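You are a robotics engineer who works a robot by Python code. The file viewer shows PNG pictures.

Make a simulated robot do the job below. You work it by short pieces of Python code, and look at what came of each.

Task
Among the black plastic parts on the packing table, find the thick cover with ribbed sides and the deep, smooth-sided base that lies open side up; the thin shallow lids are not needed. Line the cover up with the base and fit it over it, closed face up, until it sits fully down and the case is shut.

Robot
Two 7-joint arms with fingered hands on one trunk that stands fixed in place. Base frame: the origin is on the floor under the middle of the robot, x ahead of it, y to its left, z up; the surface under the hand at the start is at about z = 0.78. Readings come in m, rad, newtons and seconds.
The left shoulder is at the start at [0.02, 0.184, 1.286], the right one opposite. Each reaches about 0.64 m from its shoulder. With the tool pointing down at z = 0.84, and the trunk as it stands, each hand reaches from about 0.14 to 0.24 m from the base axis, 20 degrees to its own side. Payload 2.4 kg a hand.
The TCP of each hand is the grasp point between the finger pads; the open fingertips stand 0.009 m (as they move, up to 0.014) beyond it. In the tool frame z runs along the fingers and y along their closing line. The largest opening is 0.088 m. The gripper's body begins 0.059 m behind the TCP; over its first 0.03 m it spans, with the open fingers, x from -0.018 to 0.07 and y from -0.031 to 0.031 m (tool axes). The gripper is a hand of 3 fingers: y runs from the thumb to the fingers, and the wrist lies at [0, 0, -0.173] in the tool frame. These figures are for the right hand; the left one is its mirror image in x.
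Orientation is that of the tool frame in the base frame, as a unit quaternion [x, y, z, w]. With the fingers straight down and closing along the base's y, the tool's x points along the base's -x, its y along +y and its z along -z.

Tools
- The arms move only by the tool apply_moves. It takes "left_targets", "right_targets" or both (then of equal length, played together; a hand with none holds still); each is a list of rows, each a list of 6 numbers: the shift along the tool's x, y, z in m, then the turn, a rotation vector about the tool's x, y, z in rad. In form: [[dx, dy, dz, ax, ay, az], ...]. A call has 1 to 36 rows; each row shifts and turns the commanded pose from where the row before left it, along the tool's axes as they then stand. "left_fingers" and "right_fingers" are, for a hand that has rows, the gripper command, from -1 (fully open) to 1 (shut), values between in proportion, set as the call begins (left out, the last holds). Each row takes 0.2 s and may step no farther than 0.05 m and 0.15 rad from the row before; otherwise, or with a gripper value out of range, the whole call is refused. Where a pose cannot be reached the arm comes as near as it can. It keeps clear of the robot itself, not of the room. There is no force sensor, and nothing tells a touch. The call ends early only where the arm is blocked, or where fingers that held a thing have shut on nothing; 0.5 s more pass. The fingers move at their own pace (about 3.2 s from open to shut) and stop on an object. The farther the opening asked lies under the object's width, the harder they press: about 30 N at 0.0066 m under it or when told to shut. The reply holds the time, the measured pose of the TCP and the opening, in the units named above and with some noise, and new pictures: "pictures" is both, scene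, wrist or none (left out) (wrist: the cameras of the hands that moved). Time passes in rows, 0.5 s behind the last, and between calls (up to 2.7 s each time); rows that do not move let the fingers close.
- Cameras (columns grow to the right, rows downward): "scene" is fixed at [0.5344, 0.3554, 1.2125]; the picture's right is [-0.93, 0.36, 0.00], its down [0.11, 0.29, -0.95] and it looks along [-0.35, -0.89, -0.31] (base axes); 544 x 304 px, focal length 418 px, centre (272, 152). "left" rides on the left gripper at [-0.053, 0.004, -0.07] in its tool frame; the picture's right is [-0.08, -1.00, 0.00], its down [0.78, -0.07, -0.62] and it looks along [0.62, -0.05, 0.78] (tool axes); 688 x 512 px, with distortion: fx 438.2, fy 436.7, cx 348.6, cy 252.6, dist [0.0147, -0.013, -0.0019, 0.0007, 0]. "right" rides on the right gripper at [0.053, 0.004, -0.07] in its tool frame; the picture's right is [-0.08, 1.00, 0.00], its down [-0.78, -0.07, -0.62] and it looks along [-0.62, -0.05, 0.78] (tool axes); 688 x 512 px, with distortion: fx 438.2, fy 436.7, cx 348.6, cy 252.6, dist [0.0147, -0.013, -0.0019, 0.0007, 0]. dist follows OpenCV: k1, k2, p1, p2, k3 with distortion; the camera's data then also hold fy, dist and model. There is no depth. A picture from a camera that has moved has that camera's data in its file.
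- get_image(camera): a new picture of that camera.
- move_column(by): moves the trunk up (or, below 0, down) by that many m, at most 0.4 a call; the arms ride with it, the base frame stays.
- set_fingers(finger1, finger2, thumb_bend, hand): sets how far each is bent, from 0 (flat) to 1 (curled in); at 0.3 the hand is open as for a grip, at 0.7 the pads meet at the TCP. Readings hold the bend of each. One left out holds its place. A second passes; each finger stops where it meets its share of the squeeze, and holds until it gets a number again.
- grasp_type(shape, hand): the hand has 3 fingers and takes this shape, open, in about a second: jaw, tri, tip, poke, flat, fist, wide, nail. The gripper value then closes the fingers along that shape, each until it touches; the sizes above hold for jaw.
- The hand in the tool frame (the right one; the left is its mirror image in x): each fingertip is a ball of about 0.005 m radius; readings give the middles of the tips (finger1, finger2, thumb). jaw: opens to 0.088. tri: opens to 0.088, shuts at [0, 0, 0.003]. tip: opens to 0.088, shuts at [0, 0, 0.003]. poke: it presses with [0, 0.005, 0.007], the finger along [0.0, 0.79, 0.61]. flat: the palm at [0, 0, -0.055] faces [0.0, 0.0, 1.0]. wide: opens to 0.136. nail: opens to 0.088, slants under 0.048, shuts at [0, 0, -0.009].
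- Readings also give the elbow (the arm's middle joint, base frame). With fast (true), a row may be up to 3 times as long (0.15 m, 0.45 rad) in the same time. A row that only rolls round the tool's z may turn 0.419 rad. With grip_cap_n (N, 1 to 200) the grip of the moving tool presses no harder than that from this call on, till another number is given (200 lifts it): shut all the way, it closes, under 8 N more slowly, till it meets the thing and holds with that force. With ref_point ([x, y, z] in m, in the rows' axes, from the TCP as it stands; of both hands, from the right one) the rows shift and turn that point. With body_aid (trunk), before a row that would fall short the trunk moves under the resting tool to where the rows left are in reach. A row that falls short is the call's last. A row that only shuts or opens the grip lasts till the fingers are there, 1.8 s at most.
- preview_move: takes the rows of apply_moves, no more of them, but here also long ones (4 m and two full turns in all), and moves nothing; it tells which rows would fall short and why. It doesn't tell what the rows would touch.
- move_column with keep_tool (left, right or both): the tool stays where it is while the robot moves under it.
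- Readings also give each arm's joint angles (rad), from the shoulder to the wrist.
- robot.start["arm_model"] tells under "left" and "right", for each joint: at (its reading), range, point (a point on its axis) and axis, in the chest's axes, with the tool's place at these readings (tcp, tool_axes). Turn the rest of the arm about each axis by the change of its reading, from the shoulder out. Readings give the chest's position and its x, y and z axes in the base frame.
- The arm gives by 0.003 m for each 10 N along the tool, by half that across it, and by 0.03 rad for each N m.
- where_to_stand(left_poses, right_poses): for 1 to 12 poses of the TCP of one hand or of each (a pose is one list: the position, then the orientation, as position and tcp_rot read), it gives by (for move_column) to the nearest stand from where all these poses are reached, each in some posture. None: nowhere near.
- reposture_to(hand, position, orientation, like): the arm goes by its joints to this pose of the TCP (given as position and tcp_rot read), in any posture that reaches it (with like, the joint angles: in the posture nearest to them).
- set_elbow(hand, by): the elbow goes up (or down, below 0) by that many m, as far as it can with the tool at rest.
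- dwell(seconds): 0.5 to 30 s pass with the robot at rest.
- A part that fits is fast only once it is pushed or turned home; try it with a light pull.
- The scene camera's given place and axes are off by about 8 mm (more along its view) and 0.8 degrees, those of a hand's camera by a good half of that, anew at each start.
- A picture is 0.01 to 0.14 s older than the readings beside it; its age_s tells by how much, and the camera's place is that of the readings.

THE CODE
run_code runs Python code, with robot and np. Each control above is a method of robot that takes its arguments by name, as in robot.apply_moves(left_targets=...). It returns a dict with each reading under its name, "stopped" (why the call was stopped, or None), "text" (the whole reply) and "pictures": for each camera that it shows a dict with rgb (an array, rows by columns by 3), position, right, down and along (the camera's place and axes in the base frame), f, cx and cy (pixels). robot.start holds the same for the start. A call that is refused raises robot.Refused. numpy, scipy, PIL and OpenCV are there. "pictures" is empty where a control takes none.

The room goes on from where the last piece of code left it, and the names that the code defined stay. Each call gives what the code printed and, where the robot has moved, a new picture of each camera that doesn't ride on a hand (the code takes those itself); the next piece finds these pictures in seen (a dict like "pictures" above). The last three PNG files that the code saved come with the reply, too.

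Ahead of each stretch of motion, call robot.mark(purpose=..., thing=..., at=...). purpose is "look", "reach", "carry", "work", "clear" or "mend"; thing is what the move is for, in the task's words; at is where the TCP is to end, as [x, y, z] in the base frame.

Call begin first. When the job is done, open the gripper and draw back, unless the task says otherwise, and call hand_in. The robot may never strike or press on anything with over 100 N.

Request:
begin()

```text
The code runs in /workdir/runs/start0.
time: 0.0
left_position: [0.2721, -0.0395, 1.0365]
left_tcp_rot: [0.0, 1.0, 0.0, 0.0]
left_finger_gap: 0.0881
left_shape: jaw
left_bend: [0.3, 0.3, 0.3]
left_fingertips: [[-0.0078, 0.0492, 0.0026], [0.0081, 0.0489, 0.0031], [-0.0009, -0.0502, 0.0031]]
left_joint angles: [1.58, 0.045, 1.248, 1.679, 1.543, 1.25, 0.066]
left_elbow: [0.2613, 0.1699, 1.2799]
right_position: [0.108, -0.451, 1.0429]
right_tcp_rot: [0.0, 1.0, 0.0, 0.001]
right_finger_gap: 0.0883
right_shape: jaw
right_bend: [0.3, 0.3, 0.3]
right_fingertips: [[0.0077, 0.0493, 0.0042], [-0.0079, 0.0487, 0.0039], [-0.0003, -0.0498, 0.0029]]
right_joint angles: [2.075, 0.503, -1.119, 2.016, -1.752, 0.771, -0.764]
right_elbow: [0.1978, -0.3178, 1.3679]
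trunk travel left (down, up): [-0.499, 0.331]
chest position: [0.0004, -0.0006, 1.2852]
chest axes: [[1.0, -0.0002, -0.0002], [0.0002, 1.0, 0.0001], [0.0002, -0.0002, 1.0]]
at 0 s; pictures: scene
```

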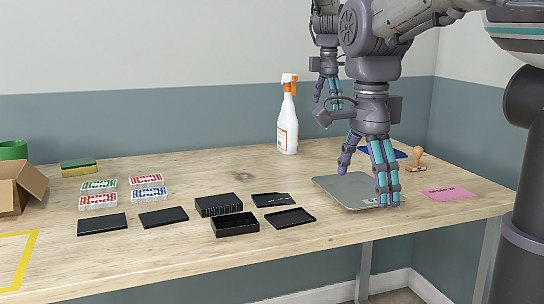

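```python
from PIL import Image
import cv2
print(robot.start.keys())
print(robot.start['arm_model'])
P={}
for c in ['scene','left','right']:
    r=robot.get_image(camera=c)
    p=r['pictures'][c]; P[c]=p
    print(c,{k:v for k,v in p.items() if k!='rgb'})
Image.fromarray(P['scene']['rgb']).crop((60,160,340,260)).resize((1680,600),Image.LANCZOS).save('s.png')
Image.fromarray(P['left']['rgb']).save('l.png')
Image.fromarray(P['right']['rgb']).save('r.png')
```

```text
dict_keys(['stopped', 'text', 'time', 'left_position', 'left_tcp_rot', 'left_finger_gap', 'left_shape', 'left_bend', 'left_fingertips', 'left_joint angles', 'left_elbow', 'right_position', 'right_tcp_rot', 'right_finger_gap', 'right_shape', 'right_bend', 'right_fingertips', 'right_joint angles', 'right_elbow', 'trunk travel left (down, up)', 'chest position', 'chest axes', 'pictures', 'arm_model'])
{'left': {'at': [1.57882, 0.0459, 1.24826, 1.67936, 1.54287, 1.24966, 0.0658], 'range': [[-1.15192, 2.96706], [-0.40143, 2.56563], [-2.56563, 2.56563], [0.03491, 2.51327], [-2.86234, 2.86234], [-2.00713, 2.00713], [-3.00197, 3.00197]], 'point': [[0.0197, 0.1234, 0.0002], [0.0197, 0.1845, 0.0002], [0.0914, 0.1878, 0.0008], [0.2598, 0.1707, -0.0061], [0.2816, 0.1023, -0.0291], [0.2722, -0.0399, -0.0764], [0.2723, -0.0399, -0.1314]], 'axis': [[0.0, -1.0, 0.0001], [-0.0083, 0.0001, 1.0], [-0.9989, -0.0459, -0.0083], [-0.0066, 0.3166, -0.9486], [0.0623, 0.9469, 0.3156], [0.9978, -0.0658, 0.0004], [-0.0004, 0.0001, 1.0]], 'slides': [False, False, False, False, False, False, False], 'tcp': [0.2723, -0.0399, -0.2495], 'tool_axes': [[-1.0, 0.0, -0.0004], [0.0, 1.0, -0.0001], [0.0004, -0.0001, -1.0]]}, 'right': {'at': [2.07485, 0.50265, -1.11823, 2.01655, -1.75301, 0.77161, -0.7648], 'range': [[-1.15192, 2.96706], [-0.40143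, 2.56563], [-2.56563, 2.56563], [0.03491, 2.51327], [-2.86234, 2.86234], [-2.00713, 2.00713], [-3.00197, 3.00197]], 'point': [[0.0197, -0.123, 0.0003], [0.0197, -0.1841, 0.0003], [0.0747, -0.2187, 0.0307], [0.1988, -0.32, 0.0861], [0.181, -0.3759, 0.0387], [0.1085, -0.4515, -0.0689], [0.1085, -0.4515, -0.1239]], 'axis': [[0.0, -1.0, 0.0001], [0.4832, -0.0001, -0.8755], [0.7672, -0.4817, 0.4235], [0.619, 0.383, -0.6857], [-0.4824, -0.5035, -0.7168], [0.7217, -0.6922, 0.0005], [0.0004, -0.0004, -1.0]], 'slides': [False, False, False, False, False, False, False], 'tcp': [0.1086, -0.4515, -0.242], 'tool_axes': [[-1.0, -0.0003, -0.0004], [-0.0003, 1.0, -0.0004], [0.0004, -0.0004, -1.0]]}}
scene {'position': array([0.5344, 0.3554, 1.2125]), 'right': array([-0.9315,  0.3638,  0.    ]), 'down': array([ 0.1117,  0.2861, -0.9517]), 'along': array([-0.3462, -0.8865, -0.3072]), 'f': 417.6, 'cx': 272.0, 'cy': 152.0, 'age_s': 0.111}
left {'position': array([ 0.3267, -0.0362,  1.1067]), 'right': array([ 8.450e-02, -9.964e-01,  7.000e-04]), 'down': array([-0.78  , -0.0657,  0.6223]), 'along': array([-0.62  , -0.0531, -0.7828]), 'f': 438.2, 'cx': 348.6, 'cy': 252.6, 'fy': 436.7, 'dist': array([ 0.0147, -0.013 , -0.0019,  0.0007,  0.    ]), 'model': 'radial', 'age_s': 0.017}
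right {'position': array([ 0.0558, -0.4476,  1.1116]), 'right': array([8.390e-02, 9.965e-01, 2.000e-04]), 'down': array([ 0.7802, -0.0658,  0.6222]), 'along': array([ 0.6199, -0.0521, -0.7829]), 'f': 438.2, 'cx': 348.6, 'cy': 252.6, 'fy': 436.7, 'dist': array([ 0.0147, -0.013 , -0.0019,  0.0007,  0.    ]), 'model': 'radial', 'age_s': 0.021}
at 0 s; pictures: s.png, l.png, r.png
```

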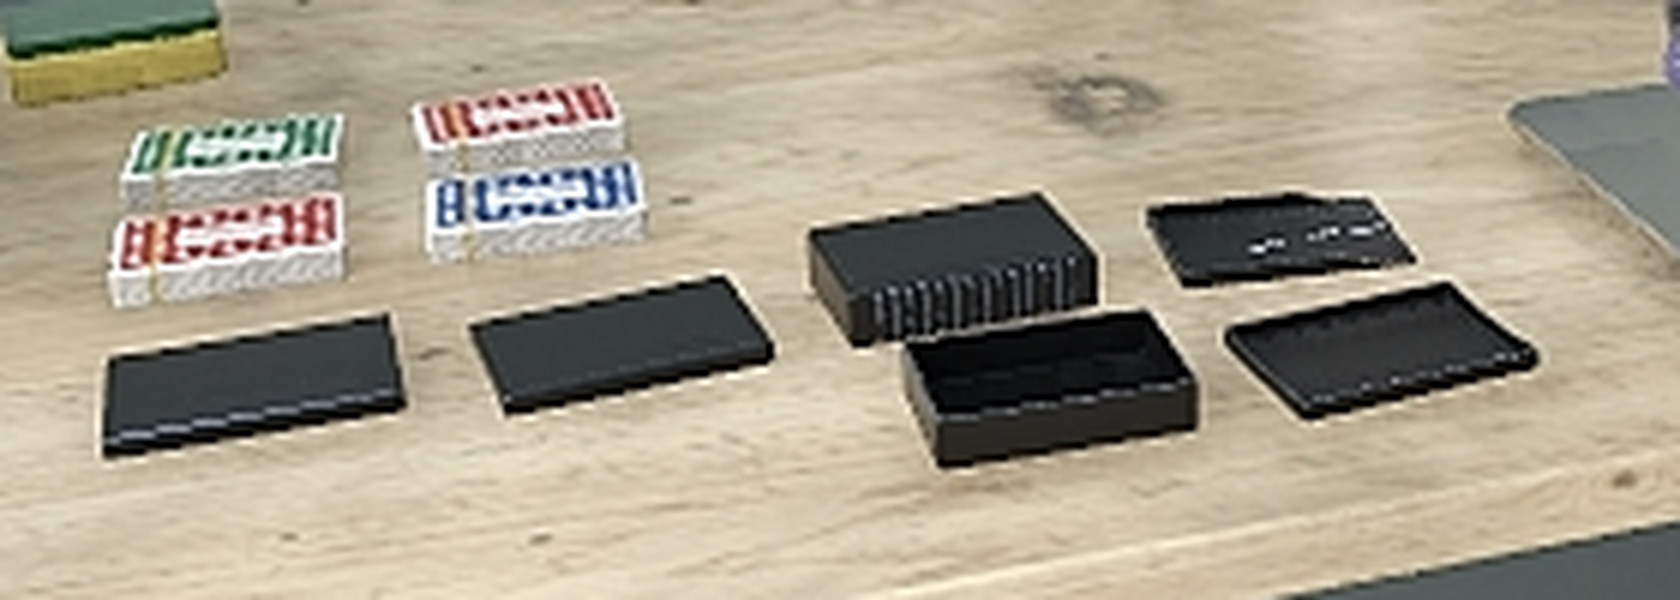

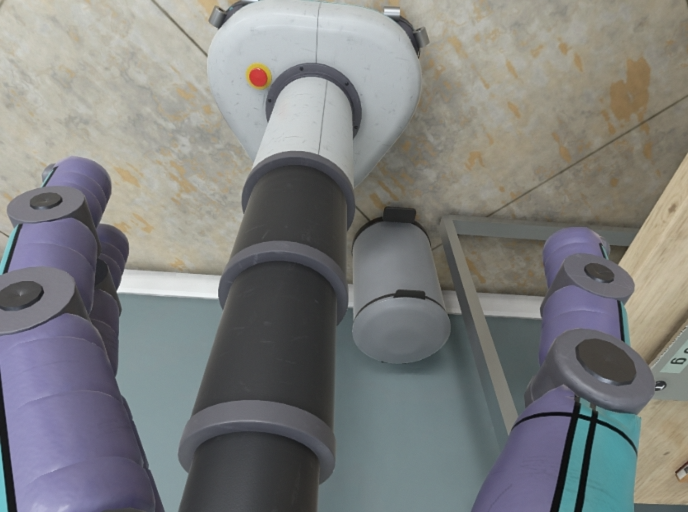

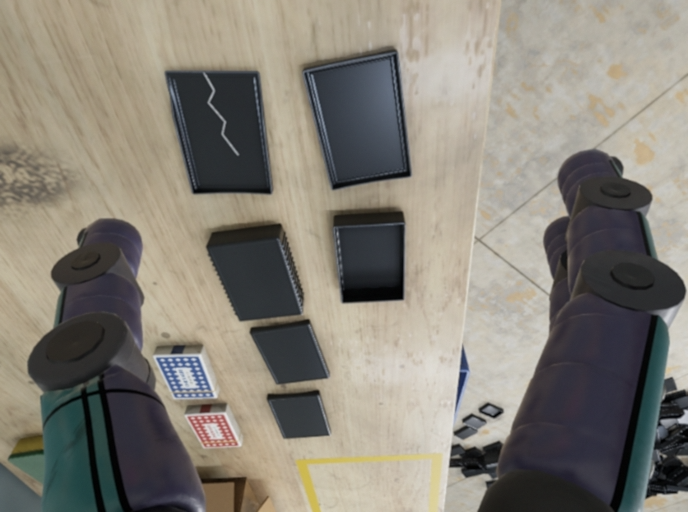

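```python
def crop(p,box,s,name,gamma=1.0):
    im=Image.fromarray((255*(p['rgb']/255.)**gamma).astype(np.uint8)).crop(box)
    im=im.resize((im.width*s,im.height*s),Image.BICUBIC); im.save(name)
crop(P['right'],(195,195,420,335),7,'a.png',0.6)
crop(P['scene'],(185,185,270,245),16,'b.png',0.6)
def ray(p,uv):
    if 'dist' in p:
        K=np.array([[p['f'],0,p['cx']],[0,p['fy'],p['cy']],[0,0,1]])
        x,y=cv2.undistortPoints(np.array([[uv]],float),K,np.array(p['dist'],float))[0,0]
    else:
        x,y=(uv[0]-p['cx'])/p['f'],(uv[1]-p['cy'])/p['f']
    d=p['right']*x+p['down']*y+p['along']
    return d/np.linalg.norm(d)
def onz(p,uv,z):
    d=ray(p,uv); return p['position']+d*(z-p['position'][2])/d[2]
def proj(p,X):
    X=np.atleast_2d(X)-p['position']
    c=np.stack([X@p['right'],X@p['down'],X@p['along']],1)
    if 'dist' in p:
        K=np.array([[p['f'],0,p['cx']],[0,p['fy'],p['cy']],[0,0,1]])
        return cv2.projectPoints(c,np.zeros(3),np.zeros(3),K,np.array(p['dist'],float))[0][:,0]
    return np.stack([c[:,0]/c[:,2]*p['f']+p['cx'],c[:,1]/c[:,2]*p['f']+p['cy']],1)
for uv in [(207,245),(281,237),(304,315),(240,320),(334,226),(404,223),(403,299),(342,302)]:
    print(uv,onz(P['right'],uv,0.805))
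```

```text
(207, 245) [ 0.27962939 -0.59158892  0.805     ]
(281, 237) [ 0.27634099 -0.52507821  0.805     ]
(304, 315) [ 0.37519337 -0.51960629  0.805     ]
(240, 320) [ 0.37703317 -0.58563884  0.805     ]
(334, 226) [ 0.26857022 -0.47796528  0.805     ]
(404, 223) [ 0.27049035 -0.41852602  0.805     ]
(403, 299) [ 0.36089969 -0.41997538  0.805     ]
(342, 302) [ 0.36001152 -0.47968883  0.805     ]
at 0 s; pictures: a.png, b.png
```

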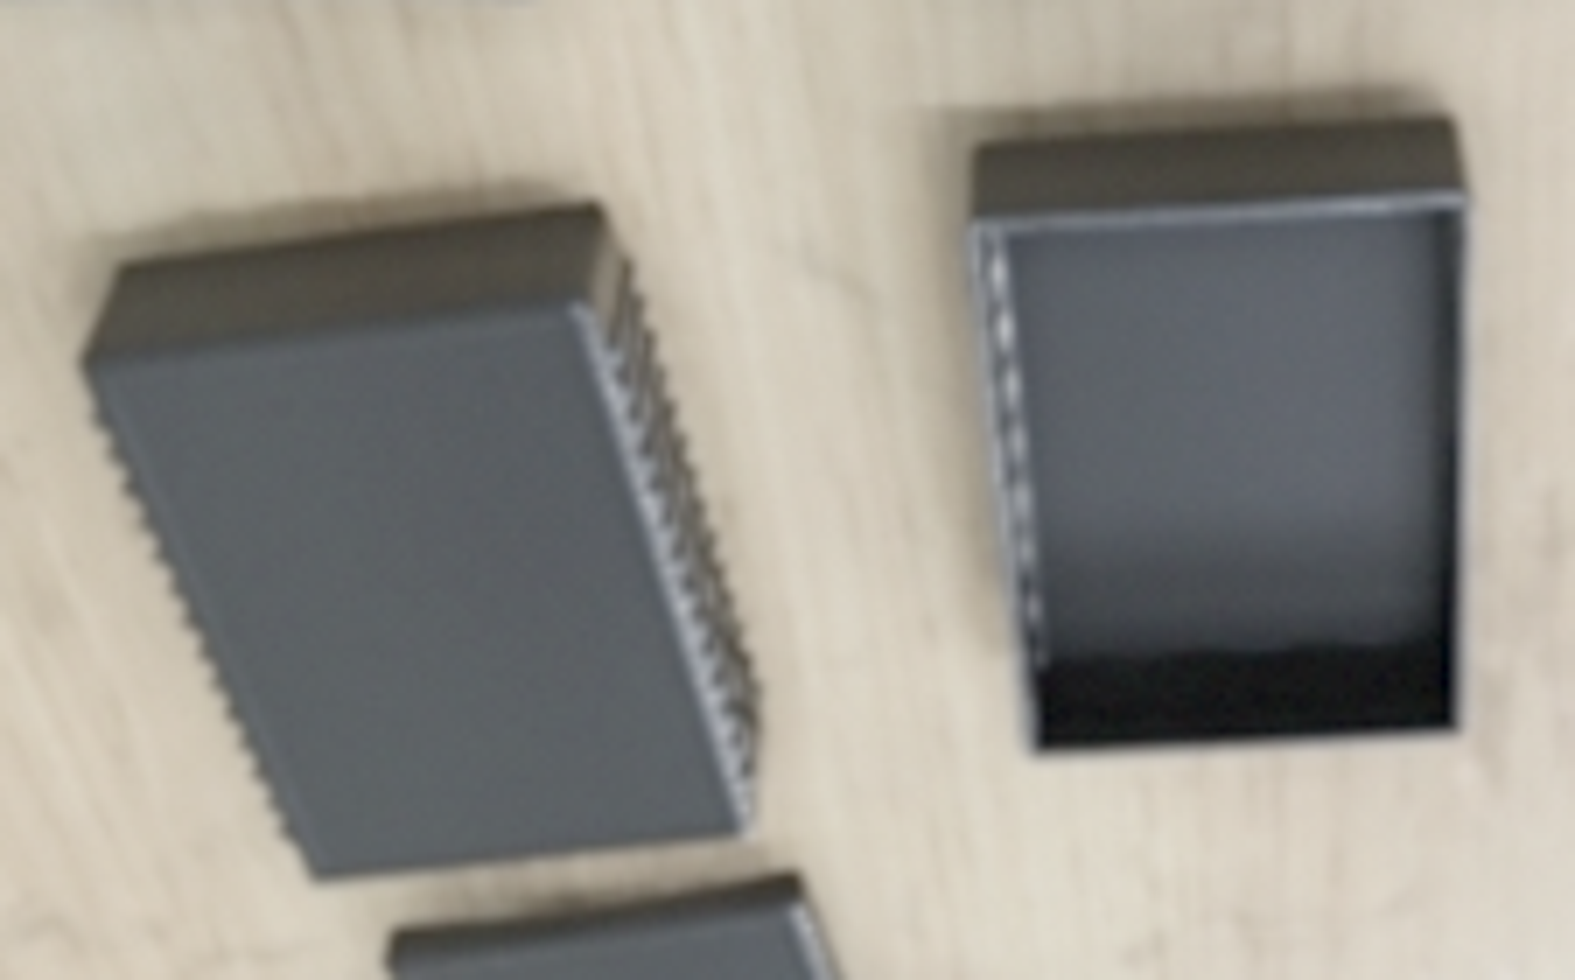

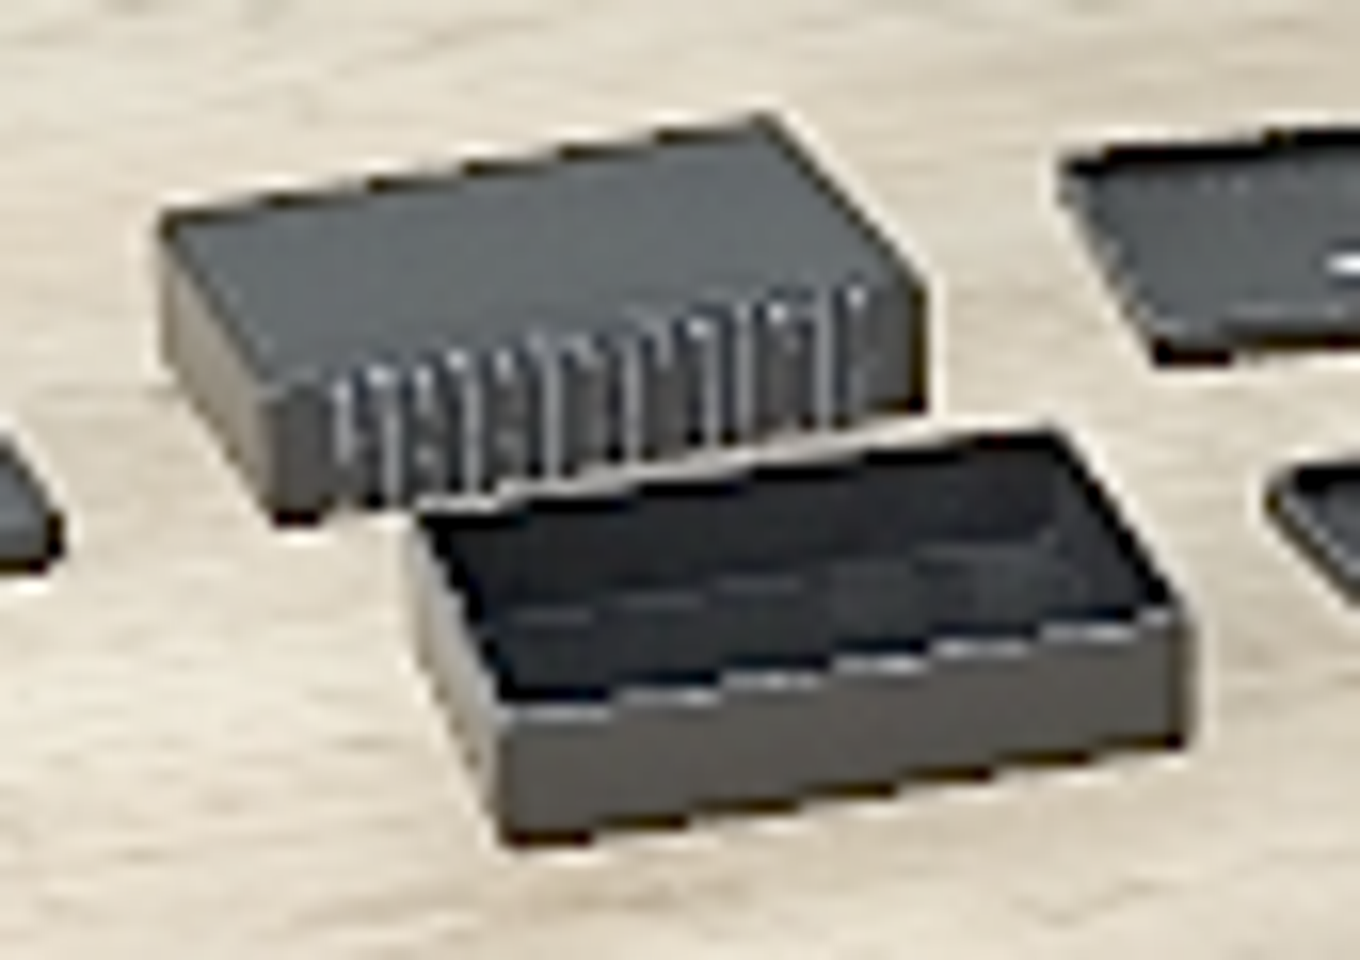

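```python
from scipy.optimize import least_squares
from scipy.spatial.transform import Rotation as R
def corner(b,sx,sy,top,zt):
    cx,cy,yaw,L,W,H=b
    c,s=np.cos(yaw),np.sin(yaw)
    return np.array([cx+c*sx*L/2-s*sy*W/2,cy+s*sx*L/2+c*sy*W/2,zt+H*top])
ra=lambda X,Y:(195+X/7-.5,195+Y/7-.5)
sa=lambda X,Y:(185+X/16-.5,185+Y/16-.5)
obs=[('right',0,-1,-1,1,ra(82,358)),('right',0,-1,1,1,ra(583,303)),('right',0,1,1,1,ra(752,832)),('right',0,1,-1,1,ra(312,882)),('right',0,-1,-1,0,ra(120,266)),('right',0,-1,1,0,ra(600,200)),
('right',1,-1,-1,1,ra(970,220)),('right',1,-1,1,1,ra(1468,190)),('right',1,1,1,1,ra(1460,733)),('right',1,1,-1,1,ra(1028,756)),('right',1,-1,-1,0,ra(976,146)),('right',1,-1,1,0,ra(1452,114)),
('scene',0,1,-1,1,sa(158,212)),('scene',0,-1,-1,1,sa(770,113)),('scene',0,-1,1,1,sa(925,280)),('scene',0,1,1,1,sa(272,395)),('scene',0,1,1,0,sa(275,525)),('scene',0,-1,1,0,sa(928,408)),
('scene',1,1,-1,1,sa(412,515)),('scene',1,-1,-1,1,sa(1055,425)),('scene',1,-1,1,1,sa(1192,612)),('scene',1,1,1,1,sa(500,715)),('scene',1,1,1,0,sa(505,848)),('scene',1,-1,1,0,sa(1190,745))]
def adj(p,e):
    q=dict(p); Rm=R.from_rotvec(e[3:]).as_matrix()
    q['position']=p['position']+e[:3]
    for k in ['right','down','along']: q[k]=Rm@p[k]
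    return q
def res(x):
    B=[x[:6],x[6:12]]; zt=x[12]; C={'right':adj(P['right'],x[13:19]),'scene':adj(P['scene'],x[19:25])}
    r=[(proj(C[c],corner(B[b],sx,sy,t,zt))[0]-uv)/0.5 for c,b,sx,sy,t,uv in obs]
    return np.concatenate(r+[x[13:16]/.003,x[16:19]/.006,x[19:22]/.006,x[22:25]/.01,[(zt-.78)/.01]])
x0=np.r_[.327,-.555,.05,.098,.066,.022,.315,-.449,0,.091,.06,.02,.78,np.zeros(12)]
s=least_squares(res,x0); np.set_printoptions(precision=4,suppress=True,linewidth=150)
print(s.x[:6],s.x[6:12],s.x[12],s.x[13:],s.cost)
X0=s.x.copy()
def toolR(yaw,tilt,flip=False):
    Rr=R.from_euler('z',yaw)*R.from_euler('y',-tilt)*R.from_quat([0,1,0,0])
    if flip: Rr=Rr*R.from_euler('z',np.pi)
    return Rr
for flip in [False,True]:
  for t in [0,10,15,20,25,30]:
    q1=toolR(X0[2],np.radians(t),flip).as_quat(); q2=toolR(X0[8],np.radians(t),flip).as_quat()
    poses=[[X0[0],X0[1],.795,*q1],[X0[0],X0[1],.85,*q1],[X0[6],X0[7],.85,*q2],[X0[6],X0[7],.795,*q2]]
    r=robot.where_to_stand(right_poses=[list(map(float,p)) for p in poses]); print(flip,t,r['text'])
```

```text
[ 0.3309 -0.5584  0.0644  0.0989  0.0663  0.0212] [ 0.3217 -0.4483 -0.0184  0.0942  0.0621  0.0184] 0.777001169043149 [-0.0006  0.0005  0.0003  0.0031  0.0019 -0.0016  0.0026 -0.002   0.     -0.0036  0.0082  0.013 ] 9.203972163006506
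False 0 by: None
False 10 by: None
False 15 by: None
False 20 by: None
False 25 by: None
False 30 by: None
True 0 by: None
True 10 by: None
True 15 by: None
True 20 by: None
True 25 by: None
True 30 by: None
at 0 s; pictures: scene
```

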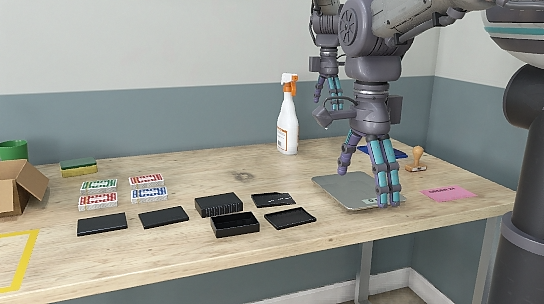

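```python
for nm,(x,y,yaw) in {'cover':X0[:3],'base':X0[6:9]}.items():
 for flip in [False,True]:
  out=[]
  for t in [0,10,20,30,35,40,45,50,60]:
    q1=toolR(yaw,np.radians(t),flip).as_quat()
    r=robot.where_to_stand(right_poses=[list(map(float,[x,y,.795,*q1]))]); out.append((t,r['text']))
  print(nm,flip,out)
AM=robot.start['arm_model']['right']
def fk(q,am=AM):
    Rm=np.eye(3); t=np.zeros(3); pts=[]
    for i in range(7):
        p=np.array(am['point'][i]); a=np.array(am['axis'][i]); a=a/np.linalg.norm(a)
        pts.append(Rm@p+t)
        Ri=R.from_rotvec(a*(q[i]-am['at'][i])).as_matrix()
        t=t+Rm@(p-Ri@p); Rm=Rm@Ri
    return Rm@np.array(am['tcp'])+t, Rm@np.array(am['tool_axes']).T, pts
for e in [0.035,0.2,0.4,0.6,0.8]:
    q=list(AM['at']); q[3]=e; _,_,pts=fk(q); print(e,np.linalg.norm(pts[5]-pts[1]))
```

```text
cover False [(0, 'by: None'), (10, 'by: None'), (20, 'by: None'), (30, 'by: None'), (35, 'by: -0.3'), (40, 'by: -0.3'), (45, 'by: -0.4'), (50, 'by: -0.4'), (60, 'by: -0.4')]
cover True [(0, 'by: None'), (10, 'by: None'), (20, 'by: None'), (30, 'by: None'), (35, 'by: -0.3'), (40, 'by: -0.3'), (45, 'by: -0.4'), (50, 'by: -0.4'), (60, 'by: -0.4')]
base False [(0, 'by: -0.3'), (10, 'by: -0.3'), (20, 'by: -0.3'), (30, 'by: -0.2'), (35, 'by: -0.2'), (40, 'by: -0.2'), (45, 'by: -0.2'), (50, 'by: -0.2'), (60, 'by: -0.2')]
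base True [(0, 'by: -0.3'), (10, 'by: -0.3'), (20, 'by: -0.3'), (30, 'by: -0.2'), (35, 'by: -0.2'), (40, 'by: -0.2'), (45, 'by: -0.2'), (50, 'by: -0.2'), (60, 'by: -0.2')]
0.035 0.46092586159724586
0.2 0.4630178137635192
0.4 0.4613377018250466
0.6 0.4550553165593074
0.8 0.44423373649254033
at 0 s; pictures: scene
```

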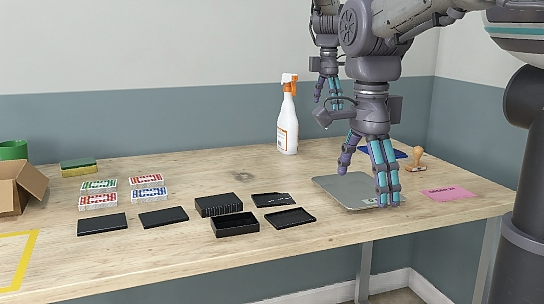

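```python
crop(P['scene'],(295,0,435,215),5,'a.png',0.8)
def pose(r): return np.array(r['right_position']),R.from_quat(r['right_tcp_rot'])
def rows_between(p0,R0,wps):
    rows=[]
    for p1,R1 in wps:
        rows.append([*map(float,R0.inv().apply(np.array(p1)-p0)),*map(float,(R0.inv()*R1).as_rotvec())]); p0,R0=np.array(p1),R1
    return rows
p0,R0=pose(robot.start)
for off in [0.0,0.01]:
  for t in [15,20,25,28,32]:
    tg=np.array([X0[0]-off,X0[1],.79+.31])
    r=robot.preview_move(right_targets=rows_between(p0,R0,[(tg,toolR(X0[2],np.radians(t)))]))
    w=tg+toolR(X0[2],np.radians(t)).apply([0,0,-.173])
    print(off,t,round(np.linalg.norm(w-[.02,-.1845,1.2855]),4),r['text'])
for uv in [(288,153),(415,170),(449,193),(311,179),(350,210),(400,200),(380,152)]: print(uv,onz(P['scene'],uv,.777))
```

```text
0.0 15 0.4617 every row is in reach
right fingertips at the last pose, as now bent (base frame): [[0.322, -0.511, 1.094], [0.337, -0.51, 1.098], [0.336, -0.609, 1.097]]
0.0 20 0.4545 every row is in reach
right fingertips at the last pose, as now bent (base frame): [[0.323, -0.511, 1.094], [0.338, -0.51, 1.099], [0.336, -0.609, 1.097]]
0.0 25 0.4481 every row is in reach
right fingertips at the last pose, as now bent (base frame): [[0.323, -0.51, 1.093], [0.338, -0.51, 1.1], [0.336, -0.609, 1.097]]
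0.0 28 0.4445 every row is in reach
right fingertips at the last pose, as now bent (base frame): [[0.324, -0.51, 1.093], [0.338, -0.51, 1.1], [0.337, -0.609, 1.097]]
0.0 32 0.4403 every row is in reach
right fingertips at the last pose, as now bent (base frame): [[0.324, -0.51, 1.092], [0.338, -0.51, 1.101], [0.337, -0.609, 1.098]]
0.01 15 0.456 every row is in reach
right fingertips at the last pose, as now bent (base frame): [[0.312, -0.511, 1.094], [0.327, -0.51, 1.098], [0.326, -0.609, 1.097]]
0.01 20 0.4491 every row is in reach
right fingertips at the last pose, as now bent (base frame): [[0.313, -0.511, 1.094], [0.328, -0.51, 1.099], [0.326, -0.609, 1.097]]
0.01 25 0.4428 every row is in reach
right fingertips at the last pose, as now bent (base frame): [[0.313, -0.51, 1.093], [0.328, -0.51, 1.1], [0.326, -0.609, 1.097]]
0.01 28 0.4395 every row is in reach
right fingertips at the last pose, as now bent (base frame): [[0.314, -0.51, 1.093], [0.328, -0.51, 1.1], [0.327, -0.609, 1.097]]
0.01 32 0.4354 every row is in reach
right fingertips at the last pose, as now bent (base frame): [[0.314, -0.51, 1.092], [0.328, -0.51, 1.101], [0.327, -0.609, 1.098]]
(288, 153) [-0.0026 -0.8715  0.777 ]
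(415, 170) [-0.2915 -0.5821  0.777 ]
(449, 193) [-0.2592 -0.4101  0.777 ]
(311, 179) [ 0.0313 -0.6296  0.777 ]
(350, 210) [ 0.0342 -0.4165  0.777 ]
(400, 200) [-0.1126 -0.4204  0.777 ]
(380, 152) [-0.2979 -0.768   0.777 ]
at 0 s; pictures: scene, a.png
```

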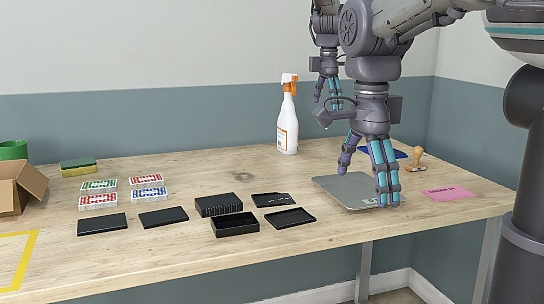

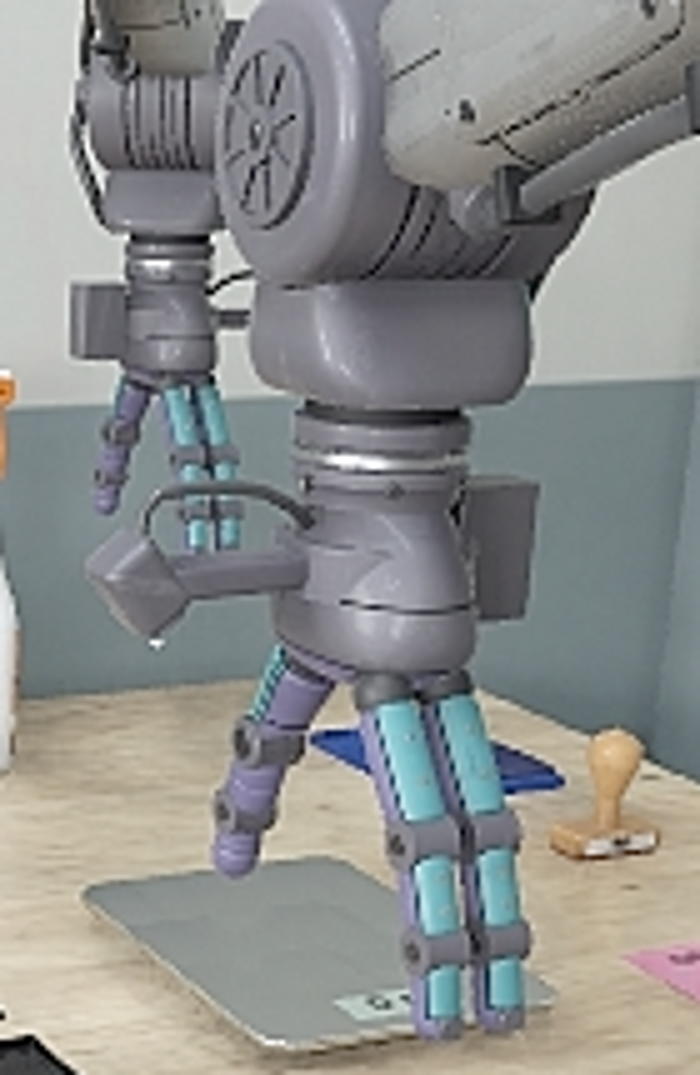

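```python
TILT=np.radians(18)
dz=np.array([0,0,.31])
wps=[(p0+dz,R0),(np.array([.215,-.475,.915])+dz,toolR(0.0,np.radians(0)))]
wps+=[(np.array([.285,-.545,.85])+dz,toolR(.05,np.radians(12))),(np.array([.318,-.559,.795])+dz,toolR(.064,TILT)),(np.array([.318,-.559,.835])+dz,toolR(.064,TILT)),(np.array([.309,-.448,.835])+dz,toolR(-.018,TILT)),(np.array([.309,-.448,.795])+dz,toolR(-.018,TILT))]
print(robot.preview_move(right_targets=rows_between(p0,R0,wps))['text'])
def snap(cam='right',n=5):
    ims=[];ps=[];qs=[];cs=[]
    for i in range(n):
        r=robot.get_image(camera=cam); p=r['pictures'][cam]
        ims.append(p['rgb'].astype(float)); cs.append(p)
        if 'right_position' in r: ps.append(r['right_position']); qs.append(r['right_tcp_rot'])
    o=dict(p); o['rgb']=np.mean(ims,0)
    for k in ['position','right','down','along']: o[k]=np.mean([c[k] for c in cs],0)
    o['sd']=np.std([c['position'] for c in cs],0)
    if ps:
        o['tcp']=np.mean(ps,0); o['R']=R.from_quat(qs).mean(); o['tsd']=np.std(ps,0)
    o['r']={k:v for k,v in r.items() if k!='pictures'}
    return o
V=[snap(n=8)]; S0=snap('scene',6)
print({k:v for k,v in V[0].items() if k!='rgb'})
```

```text
every row is in reach
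right fingertips at the last pose, as now bent (base frame): [[0.304, -0.4, 1.099], [0.32, -0.4, 1.104], [0.31, -0.499, 1.102]]
{'position': array([ 0.0558, -0.4476,  1.1116]), 'right': array([0.0839, 0.9965, 0.0002]), 'down': array([ 0.7802, -0.0658,  0.6222]), 'along': array([ 0.6199, -0.0521, -0.7829]), 'f': 438.2, 'cx': 348.6, 'cy': 252.6, 'fy': 436.7, 'dist': array([ 0.0147, -0.013 , -0.0019,  0.0007,  0.    ]), 'model': 'radial', 'age_s': 0.021, 'sd': array([0., 0., 0.]), 'r': {'stopped': None, 'text': 'taken', 'taken': ''}}
at 0 s; pictures: scene
```

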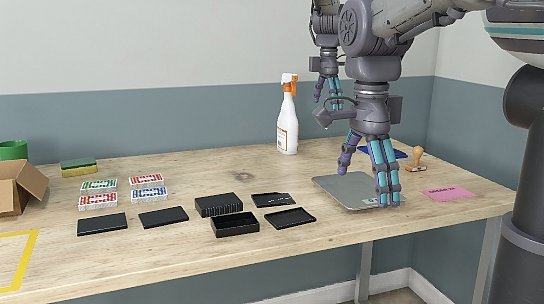

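```python
def snap(cam='right'):
    return robot.get_image(camera=cam)['pictures'][cam]
V=[P['right']]; RD=[robot.start]
robot.mark(purpose="reach",thing="thick ribbed cover",at=[0.318,-0.559,0.795])
r=robot.move_column(by=-0.21,keep_tool='right'); print(r['text'])
V.append(snap()); RD.append(r)
if not r['stopped']:
    r=robot.move_column(by=-0.10); print(r['text'])
    V.append(snap()); RD.append(r)
Image.fromarray(V[-1]['rgb']).save('r.png')
```

```text
time: 3.5
left_position: [0.2746, -0.0396, 0.8258]
left_tcp_rot: [0.0, 1.0, 0.0, 0.0]
left_finger_gap: 0.0881
left_shape: jaw
left_bend: [0.3, 0.3, 0.3]
left_fingertips: [[-0.0078, 0.0492, 0.0026], [0.0081, 0.0489, 0.0031], [-0.0009, -0.0502, 0.0031]]
left_joint angles: [1.576, 0.045, 1.248, 1.676, 1.541, 1.25, 0.063]
left_elbow: [0.2624, 0.1697, 1.0699]
right_position: [0.1095, -0.4511, 1.0435]
right_tcp_rot: [0.0, 1.0, 0.0, 0.001]
right_finger_gap: 0.0883
right_shape: jaw
right_bend: [0.3, 0.3, 0.3]
right_fingertips: [[0.0077, 0.0493, 0.0042], [-0.0079, 0.0487, 0.0039], [-0.0003, -0.0498, 0.0029]]
right_joint angles: [2.334, 0.145, -1.735, 1.874, -2.304, 1.384, -0.442]
right_elbow: [0.1833, -0.2418, 1.2378]
trunk travel left (down, up): [-0.289, 0.541]
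chest position: [0.0007, -0.0002, 1.077]
chest axes: [[1.0, 0.0, -0.0002], [0.0, 1.0, 0.0001], [0.0002, -0.0001, 1.0]]
time: 5.3
left_position: [0.2723, -0.0406, 0.7268]
left_tcp_rot: [0.0, 1.0, 0.0, 0.0]
left_finger_gap: 0.0881
left_shape: jaw
left_bend: [0.3, 0.3, 0.3]
left_fingertips: [[-0.0078, 0.0492, 0.0026], [0.0081, 0.0489, 0.0031], [-0.0009, -0.0502, 0.0031]]
left_joint angles: [1.581, 0.047, 1.248, 1.682, 1.545, 1.25, 0.068]
left_elbow: [0.2602, 0.1717, 0.9667]
right_position: [0.1101, -0.452, 0.9434]
right_tcp_rot: [0.0, 1.0, 0.0, 0.001]
right_finger_gap: 0.0883
right_shape: jaw
right_bend: [0.3, 0.3, 0.3]
right_fingertips: [[0.0077, 0.0493, 0.0042], [-0.0079, 0.0487, 0.0039], [-0.0003, -0.0498, 0.0029]]
right_joint angles: [2.334, 0.147, -1.738, 1.871, -2.304, 1.388, -0.442]
right_elbow: [0.1833, -0.2474, 1.1368]
trunk travel left (down, up): [-0.189, 0.641]
chest position: [0.0005, -0.0004, 0.9755]
chest axes: [[1.0, 0.0, -0.0002], [0.0, 1.0, 0.0001], [0.0002, -0.0001, 1.0]]
at 5 s; pictures: scene, r.png
```

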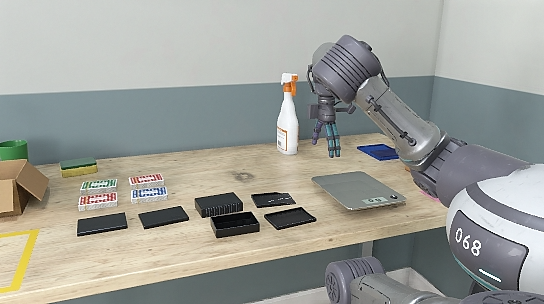

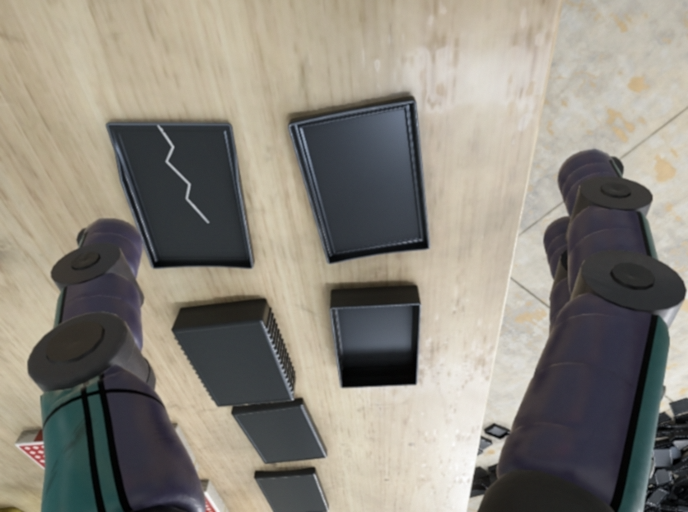

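```python
from scipy.spatial.transform import Slerp
CP=np.array([0.1092,-0.4515,0.9433]); CR=R.from_quat([0,1,0,0.0005])
def go(wps,step=0.03,astep=0.08,pictures='wrist',**kw):
    global CP,CR
    pts=[]; p,Rr=CP,CR
    for w in wps:
        p1,R1=np.array(w[0],float),w[1]; st=w[2] if len(w)>2 else step
        n=max(1,int(np.ceil(max(np.linalg.norm(p1-p)/st,(Rr.inv()*R1).magnitude()/astep)-1e-6)))
        sl=Slerp([0,1],R.concatenate([Rr,R1]))
        for i in range(1,n+1): pts.append((p+(p1-p)*i/n,sl(i/n)))
        p,Rr=p1,R1
    r=robot.apply_moves(right_targets=rows_between(CP,CR,pts),pictures=pictures,**kw)
    CP,CR=p,Rr
    mp,mR=pose(r)
    print('t',r['time'],'stopped',r['stopped'],'cmd',CP,'meas',mp,'err mm',(mp-CP)*1e3,'rot err',(mR*CR.inv()).as_rotvec(),'gap',r['right_finger_gap'],'tips',r['right_fingertips'],'q',r['right_joint angles'],'elbow',r['right_elbow'],'chest',r['chest position'])
    if 'right' in r['pictures']:
        V.append(r['pictures']['right']); RD.append(r); r['cmd']=(CP.copy(),CR)
        Image.fromarray(V[-1]['rgb']).save('r.png')
    return r
r=go([([.245,-.502,.89],toolR(0.02,np.radians(2)))])
```

```text
t 6.8 stopped None cmd [ 0.245 -0.502  0.89 ] meas [ 0.2459 -0.5027  0.8883] err mm [ 0.9 -0.7 -1.7] rot err [-0.0003  0.0049 -0.004 ] gap 0.0883 tips [[0.0077, 0.0493, 0.0042], [-0.0079, 0.0487, 0.0039], [-0.0003, -0.0498, 0.0029]] q [2.073, 0.307, -1.438, 1.321, -2.08, 1.429, -0.007] elbow [0.2137, -0.2825, 1.0797] chest [0.0006, -0.0004, 0.9755]
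at 7 s; pictures: scene, r.png
```

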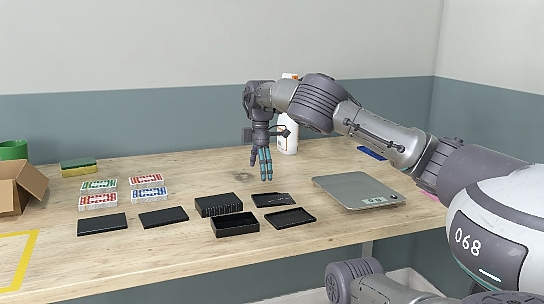

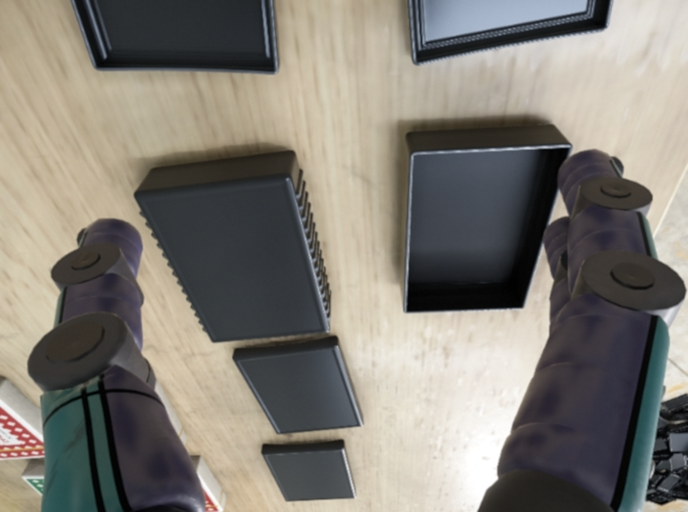

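```python
crop(V[-1],(390,110,590,325),6,'a.png',0.6)
crop(V[-1],(125,135,345,355),6,'b.png',0.6)
for i in range(3):
    p=snap(); print(p['position'],p['along'],p['age_s'],np.abs(p['rgb'].astype(float)-V[-1]['rgb']).mean())
print(V[-1]['position'],V[-1]['along'],V[-1]['age_s'])
V.append(p); RD.append(None)
for v,r in zip(V,RD):
    if r is None: continue
    mp,mR=pose(r); print(mR.inv().apply(v['position']-mp),mR.inv().apply(v['along']),mR.inv().apply(v['right']))
    t,Rm,_=fk(r['right_joint angles']); print('   fk',t+r['chest position']-mp)
```

```text
[ 0.191  -0.499   0.9557] [ 0.6424 -0.045  -0.7651] 0.042 4.498356309047965
[ 0.191  -0.499   0.9557] [ 0.6424 -0.045  -0.7651] 0.042 6.65395999878876
[ 0.191  -0.499   0.9557] [ 0.6424 -0.045  -0.7651] 0.042 3.78490359284157
[ 0.191  -0.499   0.9557] [ 0.6424 -0.045  -0.7651] 0.042
[ 0.0521  0.0034 -0.0688] [-0.6183 -0.0521  0.7841] [-0.0839  0.9965 -0.    ]
   fk [ 0.0009 -0.0016  0.0004]
[ 0.0524  0.0038 -0.0693] [-0.6172 -0.0518  0.7851] [-0.0839  0.9965 -0.0001]
   fk [ 0.     -0.001   0.0012]
[ 0.0535  0.0025 -0.0699] [-0.6178 -0.0524  0.7846] [-0.0842  0.9964  0.0004]
   fk [-0.0011 -0.0006  0.0004]
[ 0.0528  0.0046 -0.069 ] [-0.6184 -0.0551  0.784 ] [-0.0841  0.9965  0.0037]
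   fk [-0.0001  0.0005  0.0002]
at 7 s; pictures: a.png, b.png
```

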